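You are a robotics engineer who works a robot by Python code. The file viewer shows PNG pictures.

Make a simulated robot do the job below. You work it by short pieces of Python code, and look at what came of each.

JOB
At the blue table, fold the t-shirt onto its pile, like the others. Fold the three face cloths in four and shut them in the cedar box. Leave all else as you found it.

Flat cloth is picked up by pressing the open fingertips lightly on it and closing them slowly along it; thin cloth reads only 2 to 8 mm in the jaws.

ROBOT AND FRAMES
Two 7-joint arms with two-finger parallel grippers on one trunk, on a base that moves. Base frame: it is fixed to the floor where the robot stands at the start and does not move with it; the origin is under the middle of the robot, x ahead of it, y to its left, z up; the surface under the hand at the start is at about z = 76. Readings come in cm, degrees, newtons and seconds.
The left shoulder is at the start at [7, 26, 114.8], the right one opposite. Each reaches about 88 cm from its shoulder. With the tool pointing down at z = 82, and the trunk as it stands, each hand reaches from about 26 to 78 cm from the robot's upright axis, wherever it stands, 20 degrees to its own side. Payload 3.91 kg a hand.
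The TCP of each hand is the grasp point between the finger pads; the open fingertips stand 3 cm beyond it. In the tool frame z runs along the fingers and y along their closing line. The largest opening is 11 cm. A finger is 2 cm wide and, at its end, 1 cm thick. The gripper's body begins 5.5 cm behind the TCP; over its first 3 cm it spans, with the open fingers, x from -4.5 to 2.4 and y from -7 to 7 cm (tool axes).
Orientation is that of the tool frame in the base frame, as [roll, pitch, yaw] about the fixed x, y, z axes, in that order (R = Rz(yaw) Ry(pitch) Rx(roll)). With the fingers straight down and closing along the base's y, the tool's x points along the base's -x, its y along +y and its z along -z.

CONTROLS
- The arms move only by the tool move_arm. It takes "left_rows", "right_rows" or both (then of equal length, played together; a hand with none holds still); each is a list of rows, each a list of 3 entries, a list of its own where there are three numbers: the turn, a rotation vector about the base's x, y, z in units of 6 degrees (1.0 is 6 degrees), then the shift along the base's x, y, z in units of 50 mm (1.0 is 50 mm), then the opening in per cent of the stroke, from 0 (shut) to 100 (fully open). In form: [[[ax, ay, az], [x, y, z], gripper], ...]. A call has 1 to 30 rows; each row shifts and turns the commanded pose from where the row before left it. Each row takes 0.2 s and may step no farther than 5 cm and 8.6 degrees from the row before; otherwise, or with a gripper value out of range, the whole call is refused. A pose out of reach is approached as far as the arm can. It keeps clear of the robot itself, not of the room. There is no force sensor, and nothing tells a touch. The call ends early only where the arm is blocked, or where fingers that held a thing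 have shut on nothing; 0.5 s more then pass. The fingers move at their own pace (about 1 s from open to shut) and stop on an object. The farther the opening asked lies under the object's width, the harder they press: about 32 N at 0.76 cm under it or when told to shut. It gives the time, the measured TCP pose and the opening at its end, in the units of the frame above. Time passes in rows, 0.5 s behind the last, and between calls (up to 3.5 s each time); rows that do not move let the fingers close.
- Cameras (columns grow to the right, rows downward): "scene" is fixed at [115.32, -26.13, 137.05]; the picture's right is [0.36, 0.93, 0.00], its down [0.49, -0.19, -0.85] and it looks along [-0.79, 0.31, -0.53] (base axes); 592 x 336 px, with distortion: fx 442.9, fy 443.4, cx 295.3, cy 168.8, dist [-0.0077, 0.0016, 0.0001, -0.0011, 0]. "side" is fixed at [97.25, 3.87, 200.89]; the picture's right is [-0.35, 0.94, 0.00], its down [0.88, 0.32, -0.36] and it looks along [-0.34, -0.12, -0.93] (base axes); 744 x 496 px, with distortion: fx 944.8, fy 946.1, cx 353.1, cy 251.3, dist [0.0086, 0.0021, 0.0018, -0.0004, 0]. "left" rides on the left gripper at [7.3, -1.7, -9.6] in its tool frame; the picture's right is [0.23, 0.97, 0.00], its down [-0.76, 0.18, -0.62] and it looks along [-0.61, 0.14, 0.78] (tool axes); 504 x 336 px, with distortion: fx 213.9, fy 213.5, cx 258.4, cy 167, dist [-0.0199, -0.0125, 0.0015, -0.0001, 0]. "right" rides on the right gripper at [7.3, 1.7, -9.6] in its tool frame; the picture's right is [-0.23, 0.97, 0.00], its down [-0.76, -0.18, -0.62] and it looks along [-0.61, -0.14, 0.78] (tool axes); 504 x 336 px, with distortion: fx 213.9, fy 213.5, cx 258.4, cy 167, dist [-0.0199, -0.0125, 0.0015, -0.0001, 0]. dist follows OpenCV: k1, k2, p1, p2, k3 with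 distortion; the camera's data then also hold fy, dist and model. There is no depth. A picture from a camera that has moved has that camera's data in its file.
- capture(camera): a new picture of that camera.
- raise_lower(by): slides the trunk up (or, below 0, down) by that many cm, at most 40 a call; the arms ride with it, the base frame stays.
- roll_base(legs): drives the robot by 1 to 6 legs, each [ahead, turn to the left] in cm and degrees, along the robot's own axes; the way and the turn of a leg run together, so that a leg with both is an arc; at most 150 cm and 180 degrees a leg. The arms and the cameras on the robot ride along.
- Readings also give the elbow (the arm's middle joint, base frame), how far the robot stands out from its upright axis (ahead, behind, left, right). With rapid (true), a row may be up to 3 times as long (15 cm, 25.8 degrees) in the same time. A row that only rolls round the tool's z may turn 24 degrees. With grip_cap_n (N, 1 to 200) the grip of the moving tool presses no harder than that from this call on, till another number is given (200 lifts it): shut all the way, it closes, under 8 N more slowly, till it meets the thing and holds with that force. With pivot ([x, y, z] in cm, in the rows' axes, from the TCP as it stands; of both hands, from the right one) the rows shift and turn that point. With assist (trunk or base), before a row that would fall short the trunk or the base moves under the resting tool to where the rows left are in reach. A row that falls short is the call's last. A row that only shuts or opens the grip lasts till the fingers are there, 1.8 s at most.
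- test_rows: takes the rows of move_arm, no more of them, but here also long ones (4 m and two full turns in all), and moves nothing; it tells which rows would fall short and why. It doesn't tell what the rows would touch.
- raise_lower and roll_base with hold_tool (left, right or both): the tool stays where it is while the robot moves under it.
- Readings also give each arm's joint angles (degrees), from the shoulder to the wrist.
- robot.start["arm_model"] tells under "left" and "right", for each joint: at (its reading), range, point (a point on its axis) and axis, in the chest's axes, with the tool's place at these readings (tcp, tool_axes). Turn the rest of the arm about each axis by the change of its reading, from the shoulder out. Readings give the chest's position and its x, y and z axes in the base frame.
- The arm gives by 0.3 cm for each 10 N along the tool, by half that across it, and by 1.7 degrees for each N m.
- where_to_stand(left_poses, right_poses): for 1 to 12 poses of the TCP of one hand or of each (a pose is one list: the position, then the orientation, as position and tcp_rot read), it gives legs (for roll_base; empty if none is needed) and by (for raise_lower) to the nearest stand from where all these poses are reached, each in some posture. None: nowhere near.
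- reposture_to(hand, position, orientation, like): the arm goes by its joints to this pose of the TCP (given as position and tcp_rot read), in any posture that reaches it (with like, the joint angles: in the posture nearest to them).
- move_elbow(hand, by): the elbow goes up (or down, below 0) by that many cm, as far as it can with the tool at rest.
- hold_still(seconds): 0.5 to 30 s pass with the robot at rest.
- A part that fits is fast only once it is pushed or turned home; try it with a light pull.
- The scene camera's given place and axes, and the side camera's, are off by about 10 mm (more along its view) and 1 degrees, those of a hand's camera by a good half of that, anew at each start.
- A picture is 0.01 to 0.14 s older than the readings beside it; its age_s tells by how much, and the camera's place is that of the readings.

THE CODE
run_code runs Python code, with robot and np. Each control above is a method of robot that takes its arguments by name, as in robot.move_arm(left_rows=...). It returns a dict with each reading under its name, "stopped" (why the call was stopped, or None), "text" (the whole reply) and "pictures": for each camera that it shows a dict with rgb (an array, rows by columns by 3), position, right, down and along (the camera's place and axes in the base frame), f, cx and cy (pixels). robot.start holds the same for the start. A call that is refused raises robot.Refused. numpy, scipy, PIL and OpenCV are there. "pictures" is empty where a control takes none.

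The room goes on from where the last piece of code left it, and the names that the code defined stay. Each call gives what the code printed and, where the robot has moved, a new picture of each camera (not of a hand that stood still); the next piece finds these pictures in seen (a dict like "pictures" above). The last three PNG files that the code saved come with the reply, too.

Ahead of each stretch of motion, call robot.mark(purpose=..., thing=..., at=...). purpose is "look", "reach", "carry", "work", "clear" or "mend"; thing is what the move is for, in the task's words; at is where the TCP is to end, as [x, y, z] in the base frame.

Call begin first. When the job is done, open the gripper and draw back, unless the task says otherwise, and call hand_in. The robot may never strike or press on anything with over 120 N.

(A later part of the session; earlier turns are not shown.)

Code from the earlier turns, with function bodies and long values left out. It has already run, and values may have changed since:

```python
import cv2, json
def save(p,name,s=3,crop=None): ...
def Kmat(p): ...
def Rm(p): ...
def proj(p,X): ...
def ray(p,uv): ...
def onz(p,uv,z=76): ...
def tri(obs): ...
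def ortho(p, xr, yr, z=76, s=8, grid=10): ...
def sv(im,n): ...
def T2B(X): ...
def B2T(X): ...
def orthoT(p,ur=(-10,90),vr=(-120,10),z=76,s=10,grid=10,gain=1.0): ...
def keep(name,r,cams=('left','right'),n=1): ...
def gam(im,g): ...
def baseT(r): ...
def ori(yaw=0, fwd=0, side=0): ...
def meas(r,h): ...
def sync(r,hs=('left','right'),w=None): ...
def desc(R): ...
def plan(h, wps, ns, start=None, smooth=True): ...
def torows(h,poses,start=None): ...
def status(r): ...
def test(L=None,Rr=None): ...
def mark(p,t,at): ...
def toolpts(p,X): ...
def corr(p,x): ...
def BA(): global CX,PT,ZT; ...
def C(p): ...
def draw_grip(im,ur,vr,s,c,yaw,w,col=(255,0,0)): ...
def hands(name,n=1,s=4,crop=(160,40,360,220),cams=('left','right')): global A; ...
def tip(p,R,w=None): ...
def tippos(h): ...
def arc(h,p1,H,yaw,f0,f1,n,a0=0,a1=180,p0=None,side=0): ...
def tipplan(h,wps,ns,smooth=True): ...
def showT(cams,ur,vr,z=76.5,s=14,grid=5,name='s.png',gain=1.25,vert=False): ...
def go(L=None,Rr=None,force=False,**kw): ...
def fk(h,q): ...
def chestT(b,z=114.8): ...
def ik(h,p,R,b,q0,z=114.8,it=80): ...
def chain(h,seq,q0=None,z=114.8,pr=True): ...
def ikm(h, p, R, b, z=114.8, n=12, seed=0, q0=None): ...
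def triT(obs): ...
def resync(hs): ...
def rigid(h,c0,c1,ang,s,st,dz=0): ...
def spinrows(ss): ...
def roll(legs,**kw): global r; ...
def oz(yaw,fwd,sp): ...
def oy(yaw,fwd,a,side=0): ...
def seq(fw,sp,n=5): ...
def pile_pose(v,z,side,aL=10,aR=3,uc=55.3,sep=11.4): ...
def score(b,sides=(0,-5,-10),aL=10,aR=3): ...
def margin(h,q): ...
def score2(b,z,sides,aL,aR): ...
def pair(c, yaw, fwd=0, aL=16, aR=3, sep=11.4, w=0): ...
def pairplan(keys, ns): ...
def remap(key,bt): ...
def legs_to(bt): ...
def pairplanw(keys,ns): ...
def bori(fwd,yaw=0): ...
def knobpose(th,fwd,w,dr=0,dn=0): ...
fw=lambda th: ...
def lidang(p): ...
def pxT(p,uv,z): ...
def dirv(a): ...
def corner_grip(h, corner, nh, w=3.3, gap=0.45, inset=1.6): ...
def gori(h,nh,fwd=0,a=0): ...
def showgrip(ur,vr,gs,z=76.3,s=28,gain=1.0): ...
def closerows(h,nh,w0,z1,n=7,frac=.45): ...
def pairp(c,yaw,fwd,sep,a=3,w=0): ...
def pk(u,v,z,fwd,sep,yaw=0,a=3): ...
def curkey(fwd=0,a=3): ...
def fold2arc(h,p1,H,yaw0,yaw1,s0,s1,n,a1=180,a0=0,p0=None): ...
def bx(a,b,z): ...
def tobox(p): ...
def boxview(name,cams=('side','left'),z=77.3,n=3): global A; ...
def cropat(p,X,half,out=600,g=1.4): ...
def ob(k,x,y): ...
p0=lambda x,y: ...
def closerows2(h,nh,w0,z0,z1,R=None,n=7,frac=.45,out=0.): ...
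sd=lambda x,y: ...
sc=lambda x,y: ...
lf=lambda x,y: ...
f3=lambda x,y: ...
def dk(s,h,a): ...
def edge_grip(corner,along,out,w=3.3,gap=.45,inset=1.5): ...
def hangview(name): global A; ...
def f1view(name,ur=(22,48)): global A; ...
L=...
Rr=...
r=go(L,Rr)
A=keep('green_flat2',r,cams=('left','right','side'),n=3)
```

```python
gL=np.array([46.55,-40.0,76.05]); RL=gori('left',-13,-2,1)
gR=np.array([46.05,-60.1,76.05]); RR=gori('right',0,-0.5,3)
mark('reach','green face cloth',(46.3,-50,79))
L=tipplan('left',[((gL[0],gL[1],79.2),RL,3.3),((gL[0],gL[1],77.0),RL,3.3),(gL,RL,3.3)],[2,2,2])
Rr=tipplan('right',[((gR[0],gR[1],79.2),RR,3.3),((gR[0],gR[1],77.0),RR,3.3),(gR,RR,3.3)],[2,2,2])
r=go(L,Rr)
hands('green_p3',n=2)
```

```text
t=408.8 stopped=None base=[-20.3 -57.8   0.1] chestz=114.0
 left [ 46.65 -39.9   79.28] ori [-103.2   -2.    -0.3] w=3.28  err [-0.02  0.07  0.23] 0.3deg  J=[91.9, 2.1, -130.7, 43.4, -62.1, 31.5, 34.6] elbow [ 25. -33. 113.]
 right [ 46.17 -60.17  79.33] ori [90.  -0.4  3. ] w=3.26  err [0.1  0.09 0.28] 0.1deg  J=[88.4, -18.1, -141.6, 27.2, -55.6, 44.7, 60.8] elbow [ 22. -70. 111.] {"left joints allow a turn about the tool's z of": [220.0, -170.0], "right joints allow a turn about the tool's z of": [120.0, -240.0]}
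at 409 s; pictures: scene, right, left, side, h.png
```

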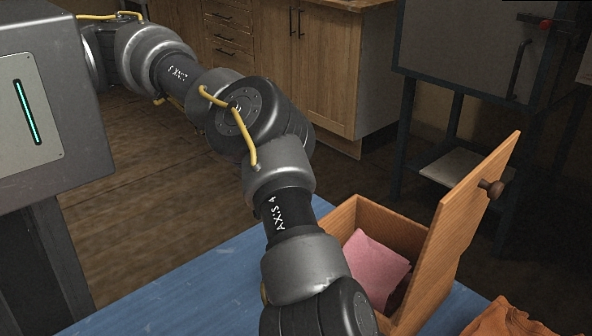

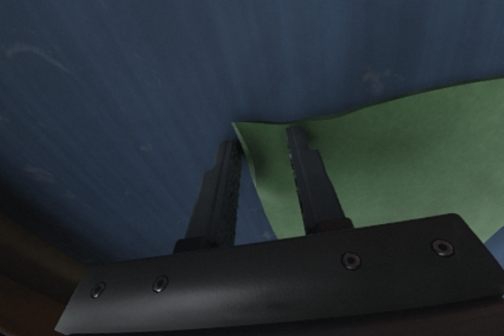

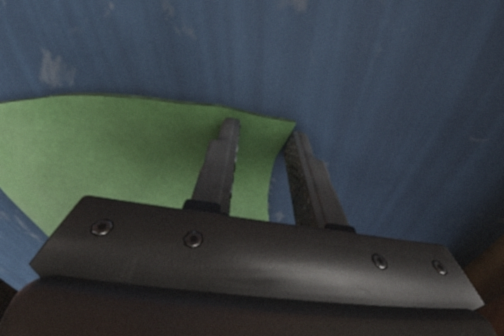

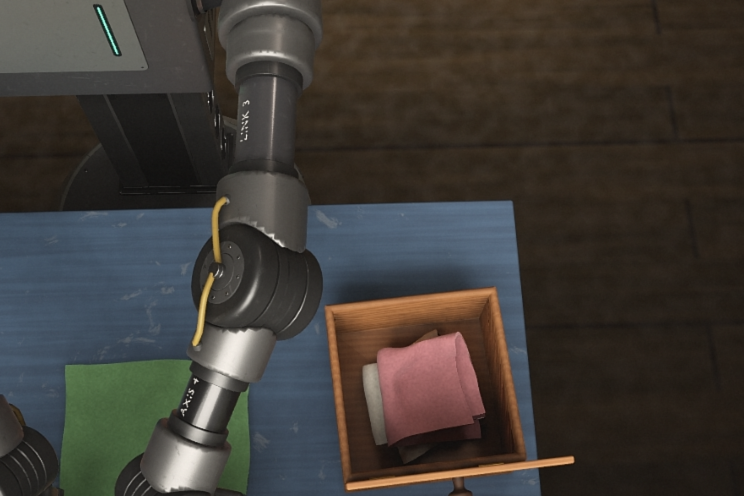

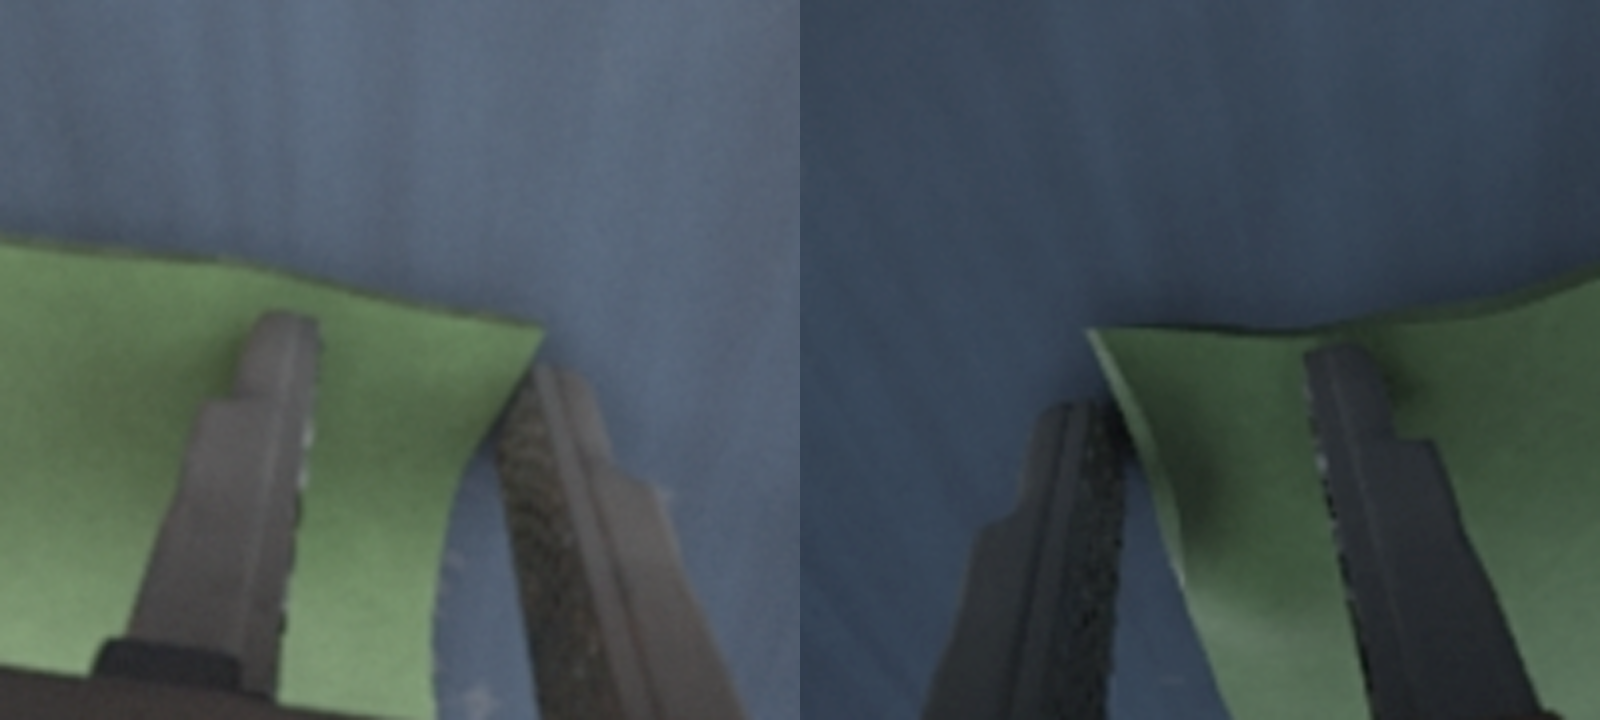

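```python
r=go(closerows('left',-13,3.3,76.05),closerows('right',0,3.3,76.05))
if min(r['left_gripper_width'],r['right_gripper_width'])>.2:
    mark('work','green face cloth',(25.4,-49.7,80.5))
    pl,pr_=tippos('left').copy(),tippos('right').copy(); el,er=np.array([26.8,-39.1,77.8]),np.array([25.9,-60.1,77.8])
    L=[];Rr=[]
    for a in np.linspace(0,180,15)[1:]:
        s=(1-np.cos(np.radians(a)))/2; up=np.array([0,0,7.6*np.sin(np.radians(a))]); f=a/180
        L.append(tip(pl+(el-pl)*s+up,gori('left',-13+10*min(1,2*f),-2+22*f,1+2*f),0))
        Rr.append(tip(pr_+(er-pr_)*s+up,gori('right',-2*f,-.5+20.5*f,3),0))
    r=go(L,Rr)
A=keep('green_f1e',r,cams=('left','right','side'),n=2)
showT(['side','left','right'],(18,42),(-69,-33),z=76.5,s=17,grid=2,name='s.png',gain=1.1)
sv(np.hstack([cv2.resize(gam(A[c]['rgb'],1.3)[0:230,110:410],None,fx=3,fy=3,interpolation=cv2.INTER_CUBIC) for c in('left','right')]),'h.png')
```

```text
t=411.1 stopped=None base=[-20.3 -57.8   0.1] chestz=114.0
 left [ 45.27 -39.61  79.25] ori [-103.1   -2.1   -0.7] w=0.41  err [0.05 0.03 0.2 ] 0.3deg  J=[92.9, 6.0, -126.9, 51.3, -62.6, 26.4, 37.0] elbow [ 25. -30. 114.]
 right [ 44.74 -60.13  79.36] ori [89.9 -0.3  3.3] w=0.47  err [0.14 0.13 0.31] 0.4deg  J=[90.5, -13.6, -130.9, 37.0, -59.6, 33.8, 60.3] elbow [ 23. -73. 112.] {"left joints allow a turn about the tool's z of": [220.0, -150.0], "right joints allow a turn about the tool's z of": [130.0, -250.0]}
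t=414.4 stopped=None base=[-20.3 -57.8   0.1] chestz=113.9
 left [ 25.69 -38.84  80.56] ori [-93.7  19.7  -4. ] w=0.41  err [-0.09  0.05 -0.06] 0.2deg  J=[93.8, 29.6, -115.7, 127.5, -66.0, -31.4, 90.1] elbow [ 21. -16. 115.]
 right [ 25.02 -60.16  80.65] ori [88.6 20.1  2.5] w=0.27  err [0.15 0.06 0.03] 0.1deg  J=[96.3, -1.8, -115.9, 113.9, -69.7, -23.8, 116.3] elbow [ 25. -80. 117.] {"left joints allow a turn about the tool's z of": [260.0, -80.0], "right joints allow a turn about the tool's z of": [50.0, -290.0]}
at 414 s; pictures: scene, right, left, side, s.png, h.png
```

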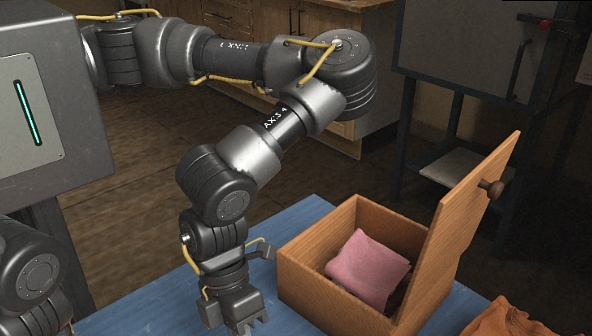

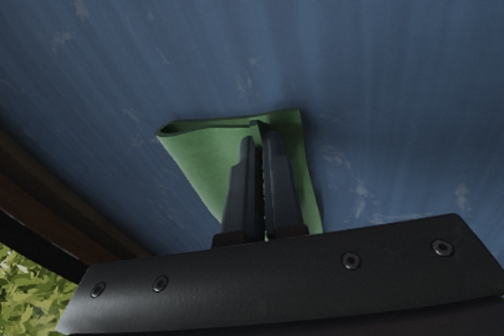

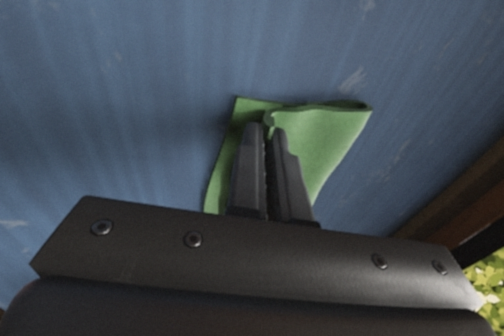

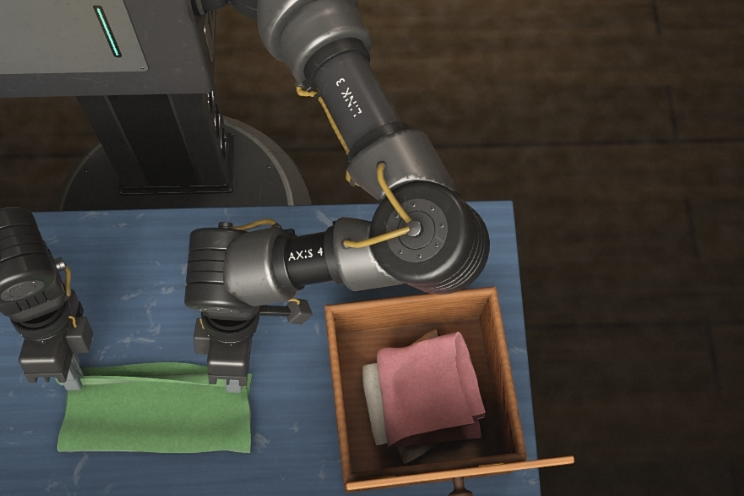

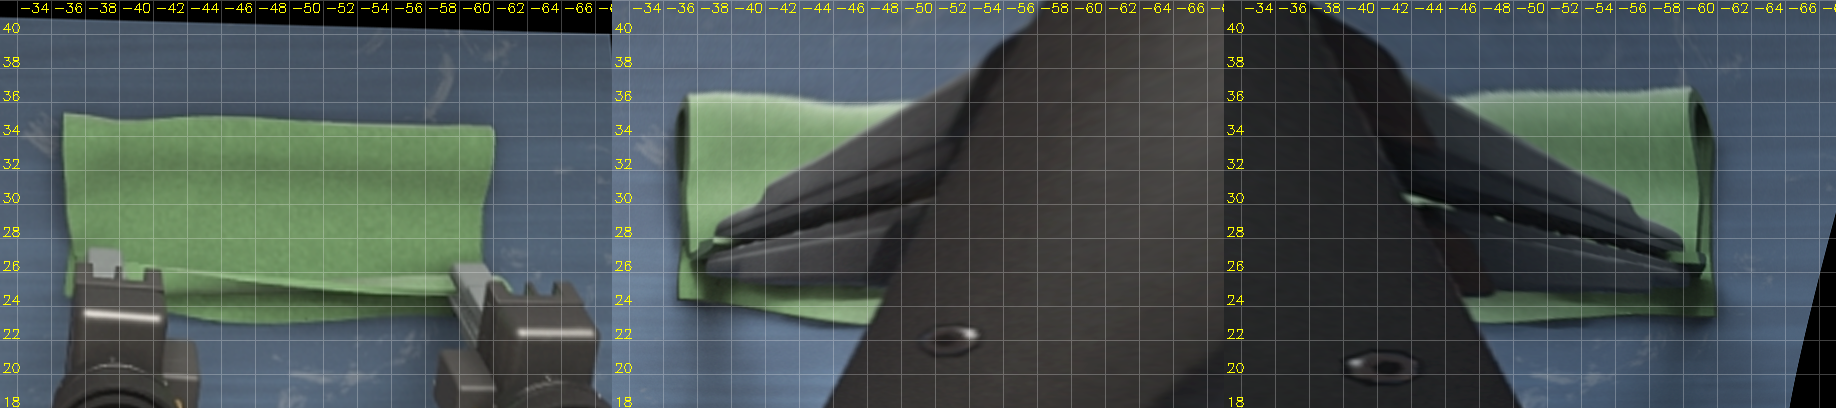

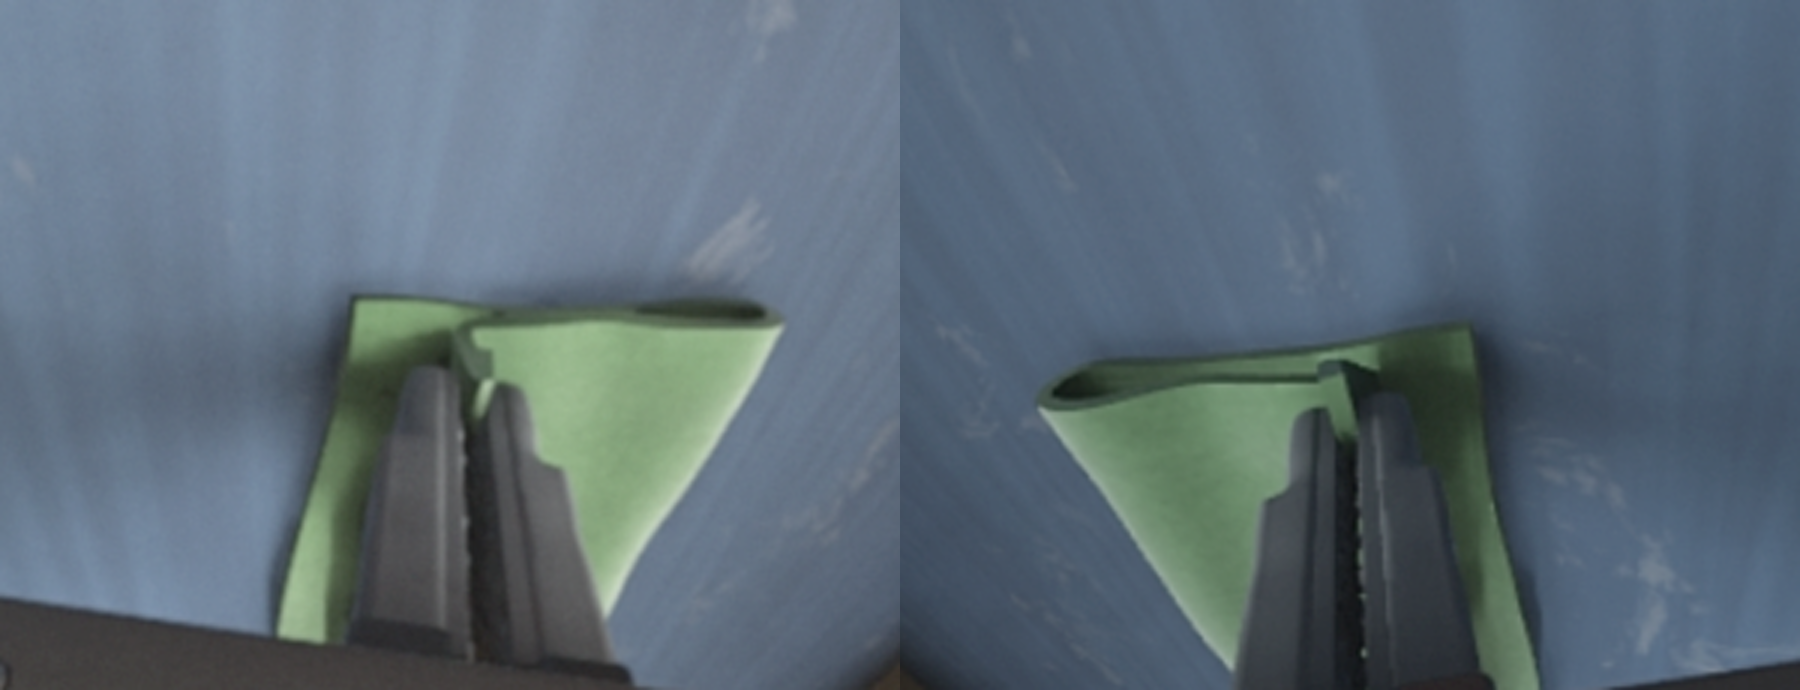

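```python
mark('clear','green face cloth',(24,-49.7,85.5))
L=tipplan('left',[((26.5,-39.1,77.9),None,1.7),((25,-39.1,79.2),gori('left',-3,17,3),2.7),((24,-39.1,82.5),gori('left',-3,10,3),3.0)],[2,2,2])
Rr=tipplan('right',[((25.6,-60.1,77.9),None,1.7),((24.1,-60.1,79.2),gori('right',-2,17,3),2.7),((23.1,-60.3,82.5),gori('right',-2,10,3),3.0)],[2,2,2])
r=go(L,Rr)
mark('reach','green face cloth',(29.3,-60.5,79))
L2=tipplan('left',[((26,-44,85.5),ori(-68,3,0),3.2),((28.3,-52,85.5),ori(-36,0,4),3.4),((29.4,-58.5,83),ori(-9,0,7),3.6)],[4,4,4])
R2=tipplan('right',[((24.5,-71,87),ori(90,3,0),3.2),((26.5,-84,89),ori(90,0,0),3.2),((27,-91,89),ori(90,0,0),3.2)],[4,4,4])
r=go(L2,R2)
A=keep('green_f1f',r,cams=('left','side'),n=3)
showT(['side','left'],(18,40),(-67,-33),z=76.4,s=26,grid=2,name='s.png',gain=1.1)
```

```text
t=416.5 stopped=None base=[-20.3 -57.8   0.1] chestz=113.9
 left [ 23.36 -38.8   85.41] ori [-93.3   9.8  -3.6] w=3.04  err [-0.12  0.12 -0.04] 0.1deg  J=[102.0, 30.2, -113.1, 130.3, -68.0, -13.0, 93.7] elbow [ 21. -15. 120.]
 right [ 22.64 -60.3   85.52] ori [88.2 10.2  2.8] w=3.04  err [0.06 0.14 0.07] 0.2deg  J=[101.2, 2.0, -108.7, 117.0, -70.2, -8.6, 115.4] elbow [ 24. -82. 120.] {"left joints allow a turn about the tool's z of": [260.0, -80.0], "right joints allow a turn about the tool's z of": [50.0, -290.0]}
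t=419.5 stopped=None base=[-20.3 -57.8   0.1] chestz=114.0
 left [ 29.38 -58.72  85.9 ] ori [-8.9  0.   6.7] w=3.64  err [-0.02  0.14 -0.08] 0.3deg  J=[101.5, -8.2, -112.0, 84.6, -74.3, 13.7, 172.6] elbow [ 24. -40. 120.]
 right [ 27.11 -90.85  92.02] ori [90.2 -0.1 -0. ] w=3.04  err [0.11 0.15 0.02] 0.2deg  J=[115.9, 45.8, -120.2, 116.6, -72.3, 11.1, 67.7] elbow [  13. -109.  125.] {"left joints allow a turn about the tool's z of": [220.0, 0.0], "right joints allow a turn about the tool's z of": [100.0, -240.0]}
at 420 s; pictures: scene, right, left, side, s.png
```

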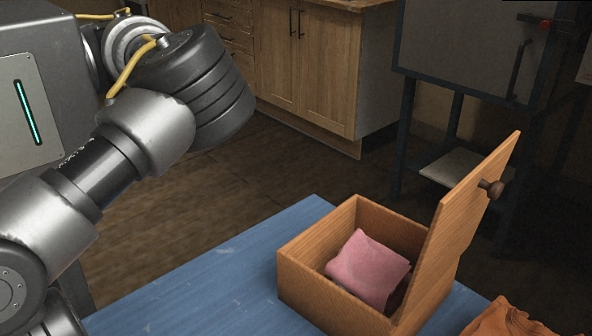

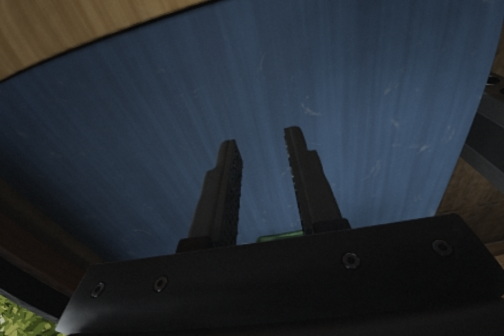

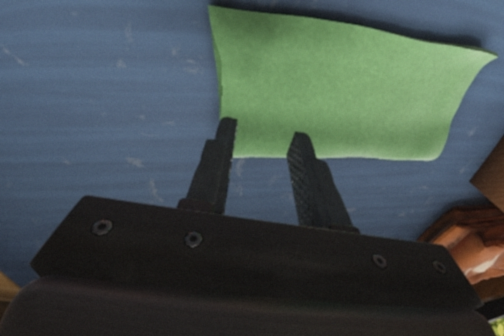

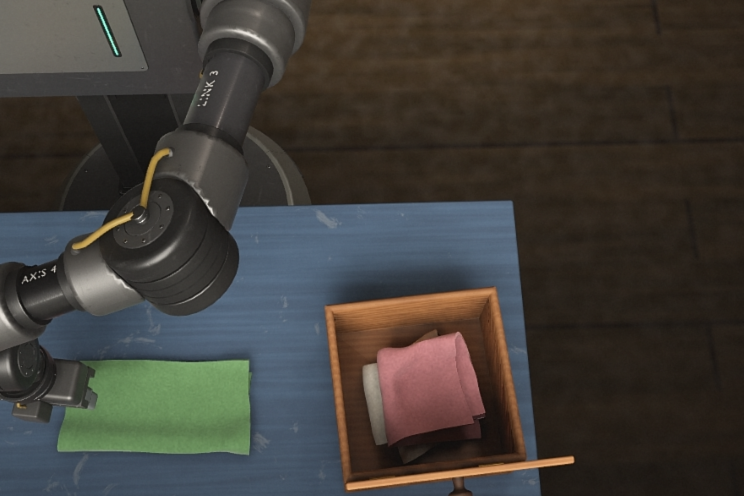

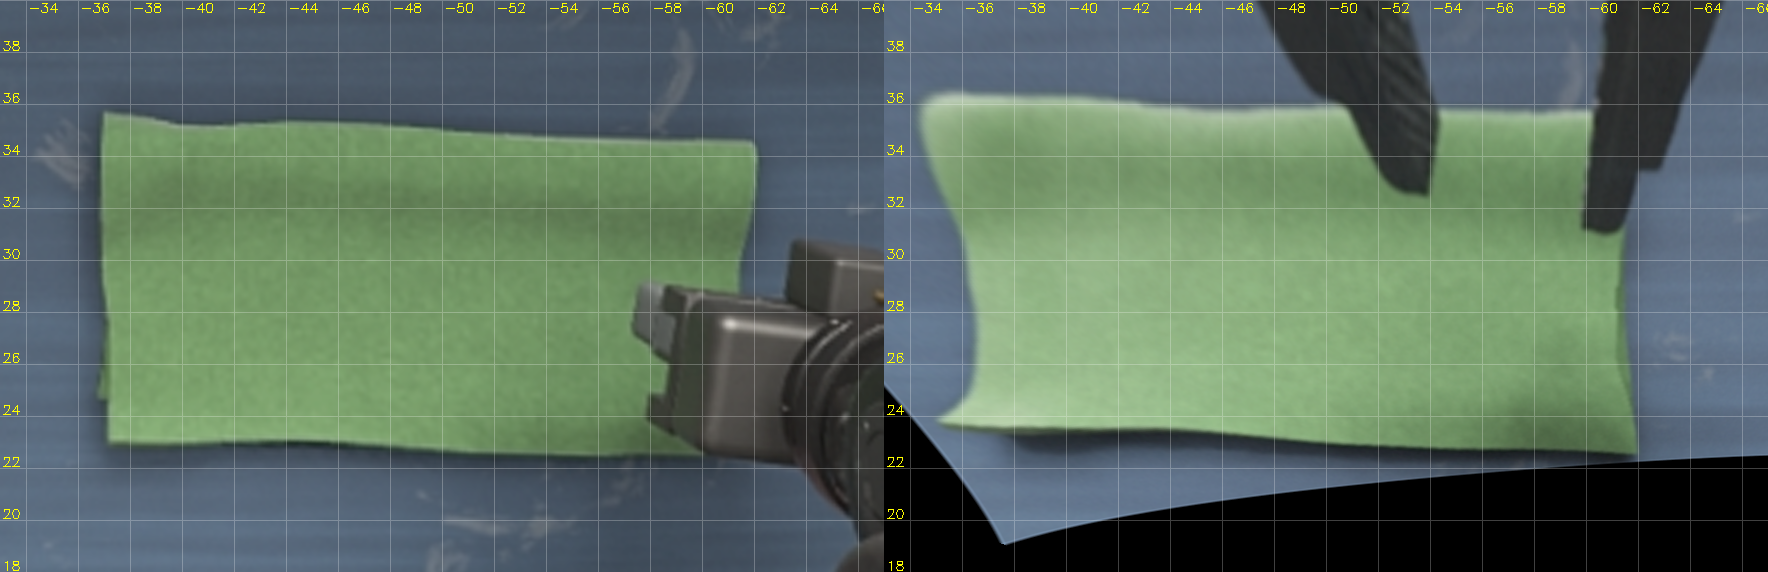

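```python
g=np.array([29.0,-60.15,76.1]); Rg=ori(-9,0,7)
L=tipplan('left',[((29.1,-60.0,79.3),Rg,3.6),((29.0,-60.15,77.0),Rg,3.6),(g,Rg,3.6)],[2,2,2])
r=go(L)
hands('green_p4',n=2,cams=('left',))
```

```text
t=421.4 stopped=None base=[-20.3 -57.8   0.1] chestz=114.0
 left [ 28.99 -60.48  79.26] ori [-8.9  0.4  7. ] w=3.53  err [-0.01  0.03  0.18] 0.4deg  J=[93.8, -12.4, -115.8, 77.6, -71.7, 8.8, 171.0] elbow [ 23. -43. 115.]
 right [ 27.04 -90.9   92.02] ori [90.1 -0.   0.1] w=3.04  err [0.04 0.1  0.02] 0.1deg  J=[115.9, 45.8, -120.2, 116.6, -72.2, 11.1, 67.7] elbow [  13. -109.  125.] {"left joints allow a turn about the tool's z of": [360.0, 0.0]}
at 421 s; pictures: scene, left, side, h.png
```

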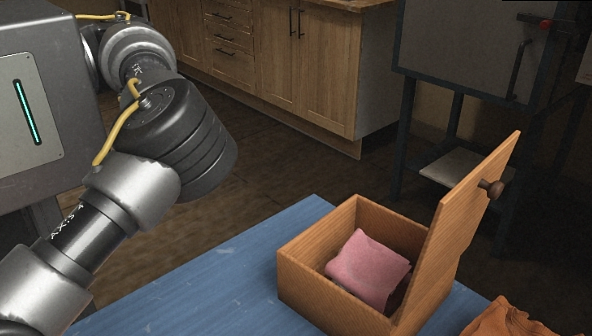

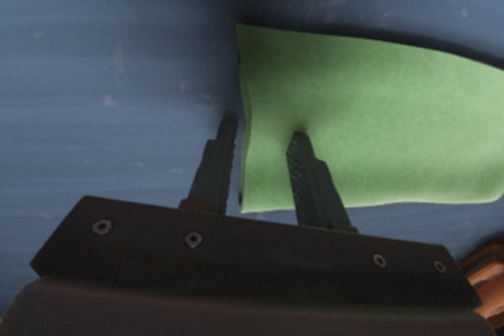

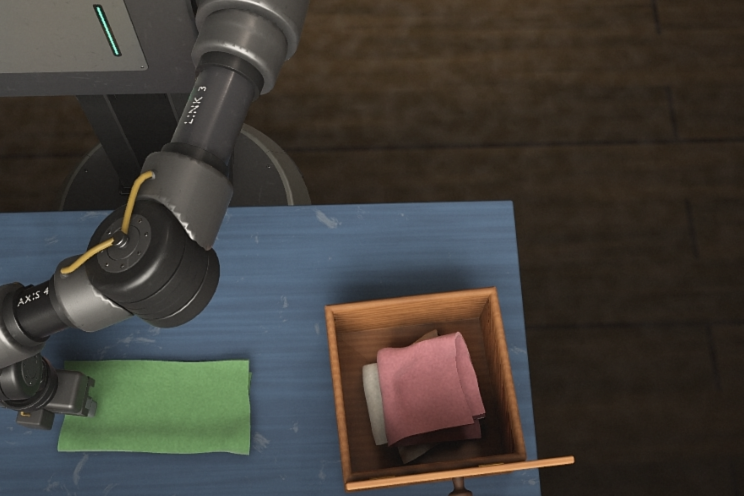

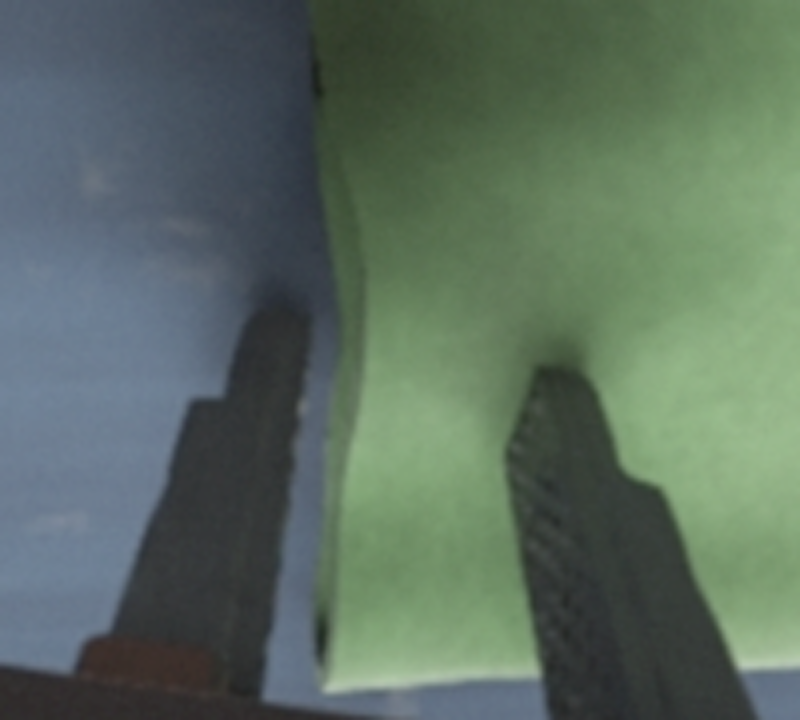

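```python
r=go(closerows('left',-99,3.6,76.2))
if r['left_gripper_width']>.5:
    P0=tippos('left').copy()
    L=fold2arc('left',(29.6,-39.6,77.8),7.8,-9,3,7,-21,14,a1=160,p0=P0)
    mark('work','green face cloth',(29.6,-38.4,80.7))
    r=go(L); print(tippos('left'))
A=keep('gfold2a',r,cams=('side','left'),n=2)
im1=cv2.resize(gam(A['left']['rgb'],1.0)[0:220,150:400],None,fx=3.5,fy=3.5,interpolation=cv2.INTER_CUBIC)
o=orthoT(C(A['side']),(18,40),(-57,-31),z=76.8,s=35,grid=2,gain=1.1)
sv(np.hstack([im1,o[:770]]),'z1.png')
```

```text
t=423.8 stopped=None base=[-20.3 -57.8   0.1] chestz=114.0
 left [ 29.19 -59.11  79.47] ori [-9.2  0.4  6.9] w=0.67  err [-0.06 -0.2   0.29] 0.5deg  J=[94.7, -10.3, -116.6, 80.4, -70.6, 8.7, 171.3] elbow [ 24. -41. 116.]
 right [ 27.03 -90.9   92.04] ori [90.1 -0.   0.1] w=3.04  err [0.03 0.1  0.04] 0.1deg  J=[116.6, 45.5, -121.3, 116.6, -71.4, 11.3, 67.9] elbow [  13. -109.  125.] {"left joints allow a turn about the tool's z of": [360.0, 0.0]}
t=427.1 stopped=None base=[-20.3 -57.8   0.1] chestz=113.9
 left [ 29.56 -39.14  83.08] ori [  1.7   0.  -18. ] w=0.61  err [-0.03  0.11 -0.19] 0.1deg  J=[88.6, 38.6, -99.6, 108.0, -63.6, 2.3, 160.4] elbow [ 18. -11. 113.]
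 right [ 27.1  -90.88  92.02] ori [90.1 -0.   0.1] w=3.04  err [0.1  0.12 0.02] 0.1deg  J=[116.7, 45.5, -121.3, 116.7, -71.5, 11.3, 67.8] elbow [  13. -109.  125.] {"left joints allow a turn about the tool's z of": [340.0, -10.0]}
[ 29.58954945 -40.17141076  80.41951121]
at 427 s; pictures: scene, left, side, z1.png
```

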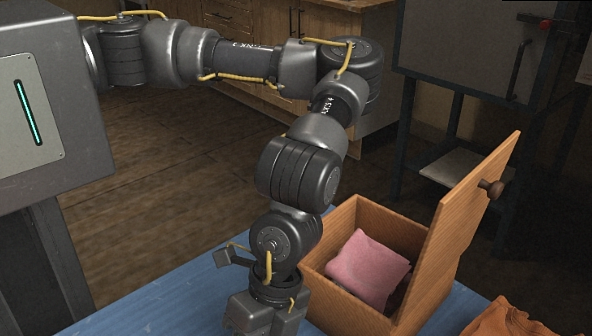

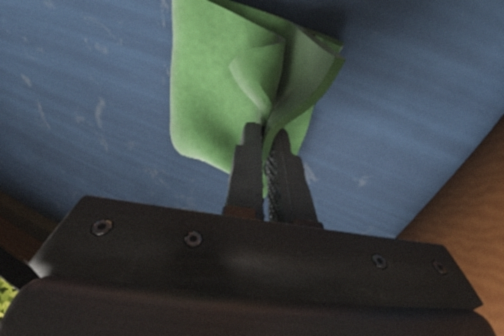

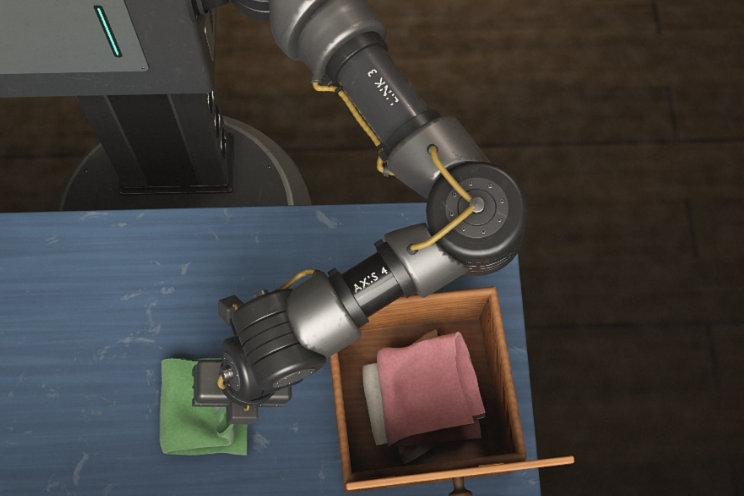

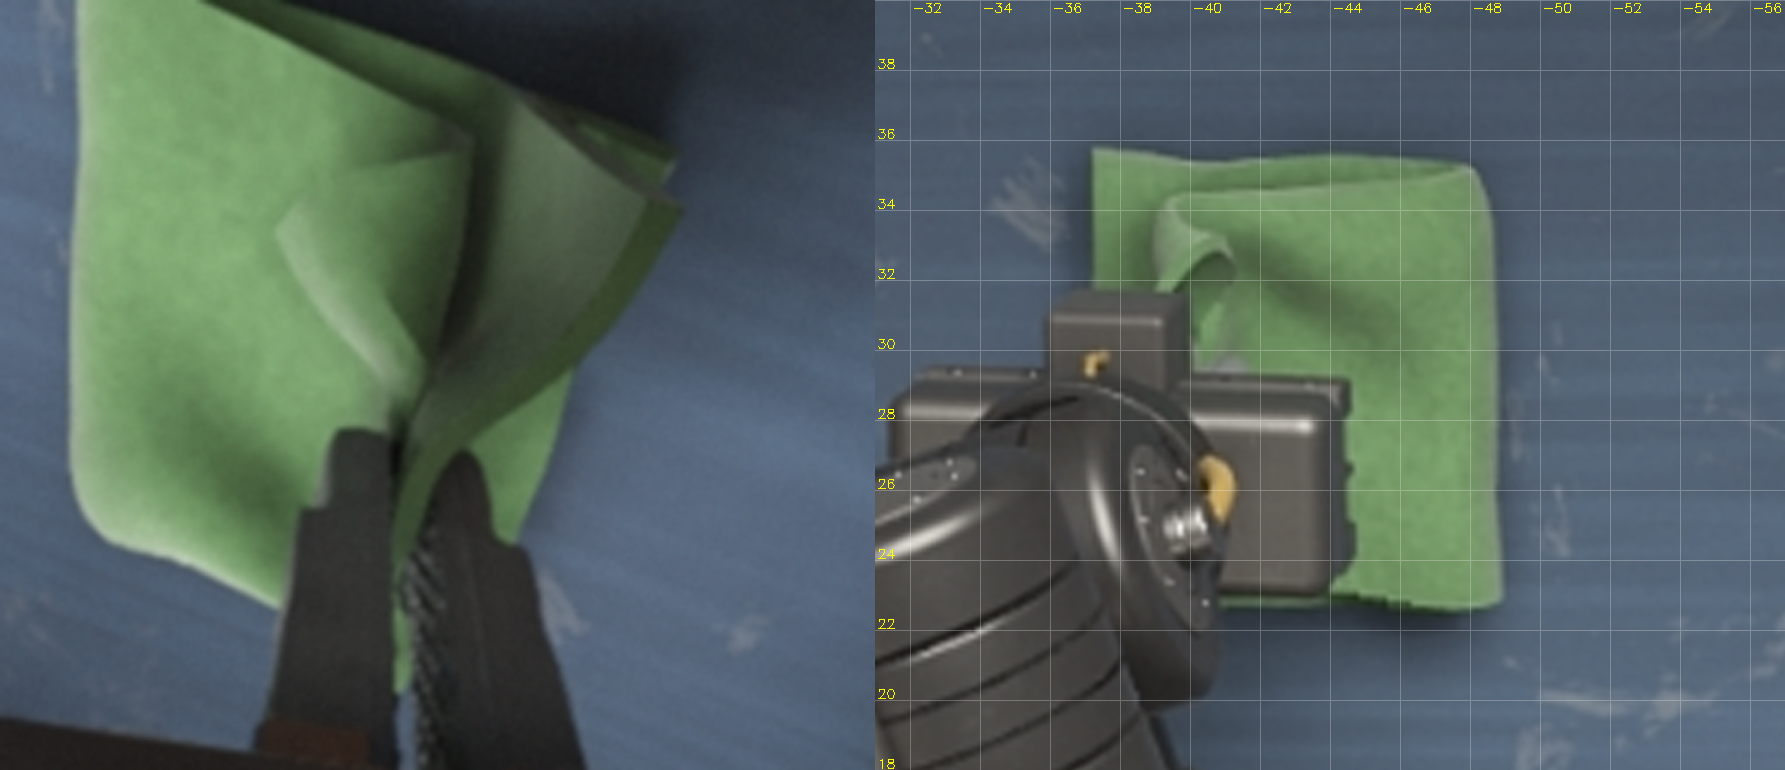

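```python
L=tipplan('left',[((29.7,-39.9,77.9),ori(3,0,-23),0)],[3],smooth=False)
r=go(L)
mark('clear','green face cloth',(29.6,-39,86))
L=tipplan('left',[((29.7,-39.5,78.0),ori(3,0,-22),1.8),((29.6,-37.7,78.7),ori(2,0,-16),2.7),((29.5,-36.2,80.1),ori(0,0,-7),3.2),((29.6,-39,83.3),ori(-4,0,2),3.8)],[2,3,2,3])
r=go(L); print(tippos('left'))
A=keep('gfold2b',r,cams=('side','left'),n=3)
showT(['side','left'],(18,42),(-56,-30),z=77,s=30,grid=2,name='s2.png',gain=1.0)
```

```text
t=428.2 stopped=None base=[-20.3 -57.8   0.1] chestz=113.9
 left [ 29.68 -38.6   80.52] ori [  3.    0.4 -23.2] w=0.61  err [-0.02  0.13 -0.14] 0.4deg  J=[83.6, 41.9, -98.9, 106.1, -57.8, 2.1, 155.5] elbow [ 17.  -9. 110.]
 right [ 27.1  -90.89  92.01] ori [90.1 -0.   0.1] w=3.04  err [0.1  0.11 0.01] 0.1deg  J=[116.6, 45.5, -121.3, 116.7, -71.5, 11.3, 67.8] elbow [  13. -109.  125.] {"left joints allow a turn about the tool's z of": [340.0, -20.0]}
t=430.6 stopped=None base=[-20.3 -57.8   0.1] chestz=114.0
 left [ 29.55 -39.11  86.21] ori [-4.1  0.5  2.2] w=3.64  err [-0.05 -0.   -0.09] 0.5deg  J=[103.4, 23.9, -114.1, 108.4, -70.6, 5.2, 168.6] elbow [ 22. -19. 121.]
 right [ 27.08 -90.98  91.94] ori [90.1 -0.1  0.1] w=3.04  err [ 0.08  0.02 -0.06] 0.2deg  J=[116.6, 45.5, -121.3, 116.6, -71.4, 11.2, 67.8] elbow [  13. -109.  125.] {"left joints allow a turn about the tool's z of": [340.0, 0.0]}
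[ 29.6 -39.   83.3]
at 431 s; pictures: scene, left, side, s2.png
```

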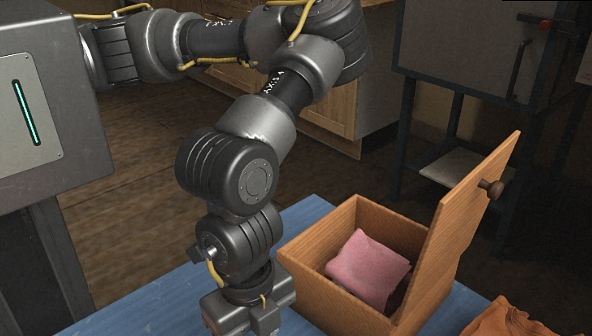

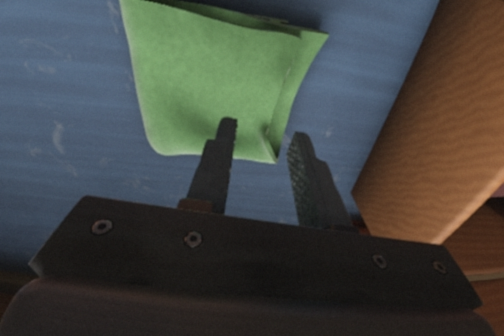

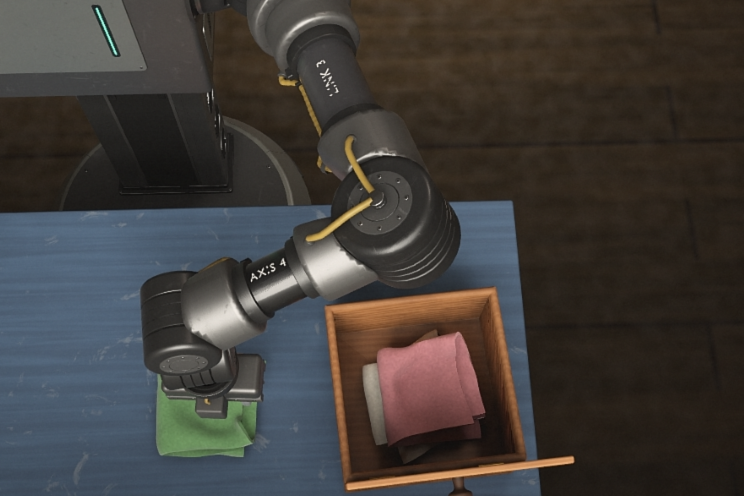

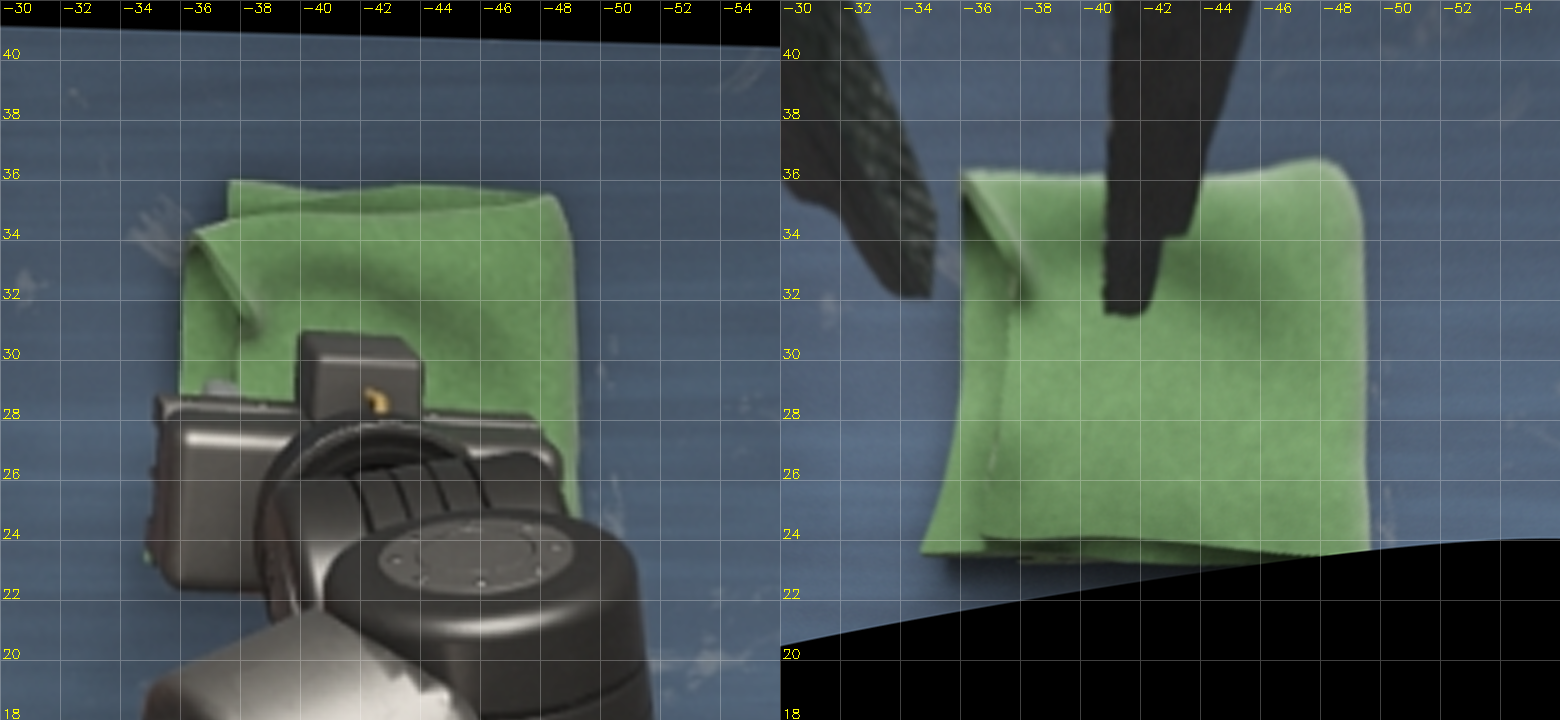

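```python
g=np.array([29.5,-47.7,76.35])
for yw in (-4,-7,-10,-13):
    Rg=ori(yw,0,11)
    L=tipplan('left',[((29.55,-45,82.3),ori(yw,0,6),4.2),((29.5,-47.65,79.2),Rg,4.2),((29.5,-47.7,77.3),Rg,4.2),(g,Rg,4.2)],[3,3,2,2])
    Lx=L+[tip(g+[0,1.7,0],ori(yw,0,16),4.2),tip(g+[0,3.5,4],ori(yw,0,12),4.2),tip(g+[0,5,8],ori(yw,0,9),4.2)]
    t=test(Lx)['text']
    if 'every row is in reach' in t and 'short' not in t: break
print(yw)
mark('reach','green face cloth',tip(g,Rg)[0])
r=go(L)
hands('green_pick',n=2,cams=('left',))
```

```text
every row is in reach
-4
t=432.9 stopped=None base=[-20.3 -57.8   0.1] chestz=114.0
 left [ 29.52 -48.22  79.55] ori [-4.2  0.4 11.4] w=4.07  err [0.02 0.05 0.26] 0.6deg  J=[91.2, 4.3, -110.1, 91.4, -81.4, -0.4, 172.6] elbow [ 25. -32. 114.]
 right [ 27.04 -90.9   92.03] ori [90.1 -0.   0.1] w=3.04  err [0.04 0.1  0.03] 0.1deg  J=[116.6, 45.5, -121.3, 116.7, -71.4, 11.3, 67.8] elbow [  13. -109.  125.] {"left joints allow a turn about the tool's z of": [360.0, 0.0]}
at 433 s; pictures: scene, left, side, h.png
```

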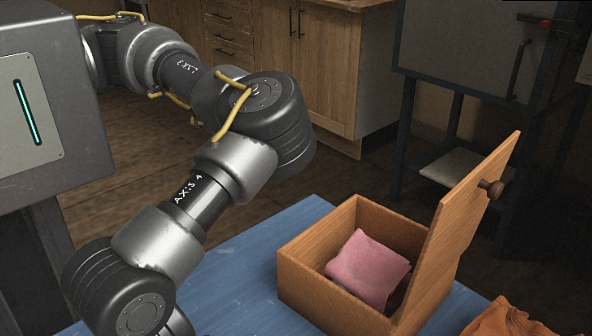

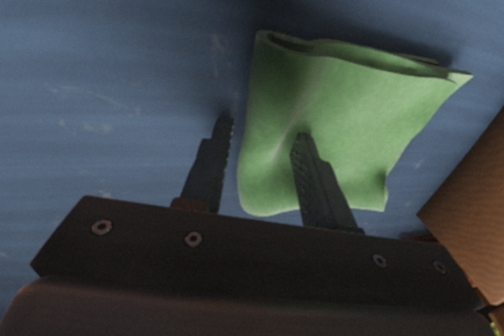

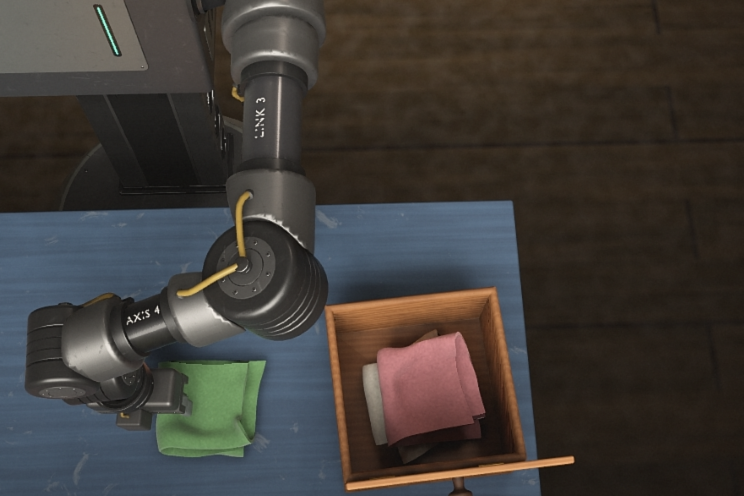

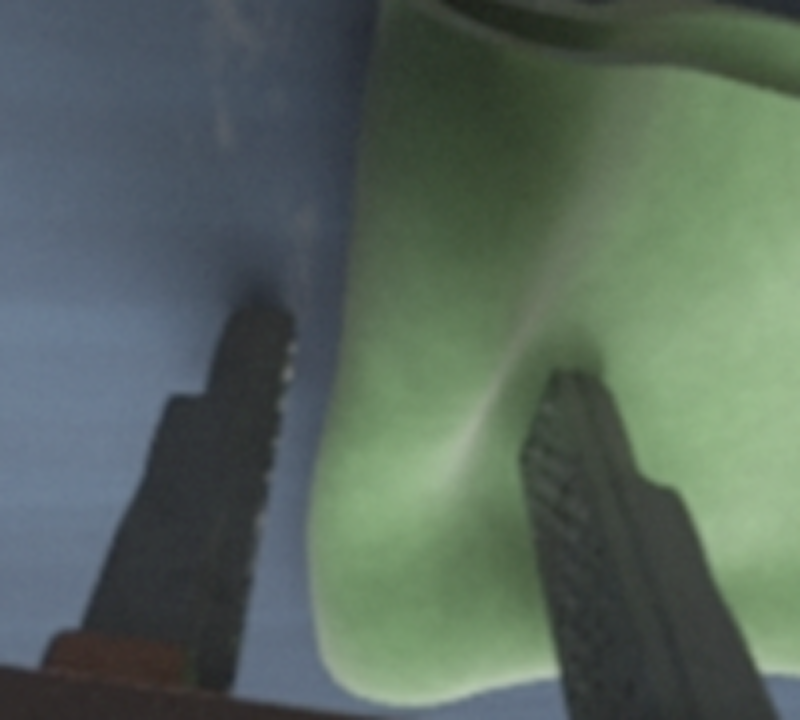

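```python
t=tippos('left'); e=t-dirv(-94)*4.2*.42; e[2]=76.45
L=tipplan('left',[(t+(e-t)*.04,None,3.75),(t+(e-t)*.88,ori(-4.5,0,16),0),(e,None,0)],[1,7,1],smooth=False)
r=go(L)
if r['left_gripper_width']>.7:
    mark('carry','green face cloth',tip(bx(0,-3,84.5),ori(3,0,2))[0])
    L=tipplan('left',[((29.6,-44.3,81.5),ori(-6,0,12),0),((29.6,-40.5,91.5),ori(-7,0,6),0),((29.2,-32.5,102.5),ori(-5,0,3),0),(bx(-.2,-5,103.5),ori(-1,0,6),0),(bx(-.2,2.0,99.5),ori(1,0,12),0)],[3,4,4,4,3])
    r=go(L)
A=keep('carry_g',r,cams=('left','side','scene'),n=2)
im0=cv2.resize(gam(A['left']['rgb'],1.2)[0:240,150:390],None,fx=2.5,fy=2.5,interpolation=cv2.INTER_CUBIC)
im2=cv2.resize(gam(A['scene']['rgb'],1.3)[140:290,300:450],None,fx=4,fy=4,interpolation=cv2.INTER_CUBIC)
im3=cv2.resize(gam(A['side']['rgb'],1.2)[300:450,370:520],None,fx=4,fy=4,interpolation=cv2.INTER_CUBIC)
sv(np.hstack([im0,im2,im3]),'z4.png'); print(tippos('left'))
```

```text
t=435.0 stopped=None base=[-20.3 -57.8   0.1] chestz=114.0
 left [ 29.65 -47.09  79.75] ori [-4.4  0.2 16. ] w=0.99  err [ 0.02 -0.32  0.42] 0.2deg  J=[93.2, 2.0, -114.6, 90.2, -81.5, 2.4, 172.8] elbow [ 25. -33. 115.]
 right [ 26.99 -91.02  92.01] ori [90.1 -0.   0.1] w=3.04  err [-0.01 -0.02  0.01] 0.1deg  J=[116.6, 45.5, -121.3, 116.7, -71.4, 11.3, 67.8] elbow [  13. -109.  125.] {"left joints allow a turn about the tool's z of": [350.0, 0.0]}
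t=439.1 stopped=None base=[-20.3 -57.8   0.1] chestz=114.0
 left [ 28.56 -13.2  102.27] ori [ 0.6  0.3 11.5] w=0.90  err [ 0.05  0.15 -0.16] 0.7deg  J=[137.6, 44.2, -138.9, 106.0, -79.1, 19.9, 139.1] elbow [  8.  -7. 134.]
 right [ 27.12 -90.83  92.03] ori [90.1 -0.   0. ] w=3.04  err [0.12 0.17 0.03] 0.1deg  J=[116.6, 45.5, -121.3, 116.7, -71.4, 11.3, 67.8] elbow [  13. -109.  125.] {"left joints allow a turn about the tool's z of": [310.0, -30.0]}
[ 28.51611389 -12.72702472  99.5       ]
at 439 s; pictures: scene, left, side, z4.png
```

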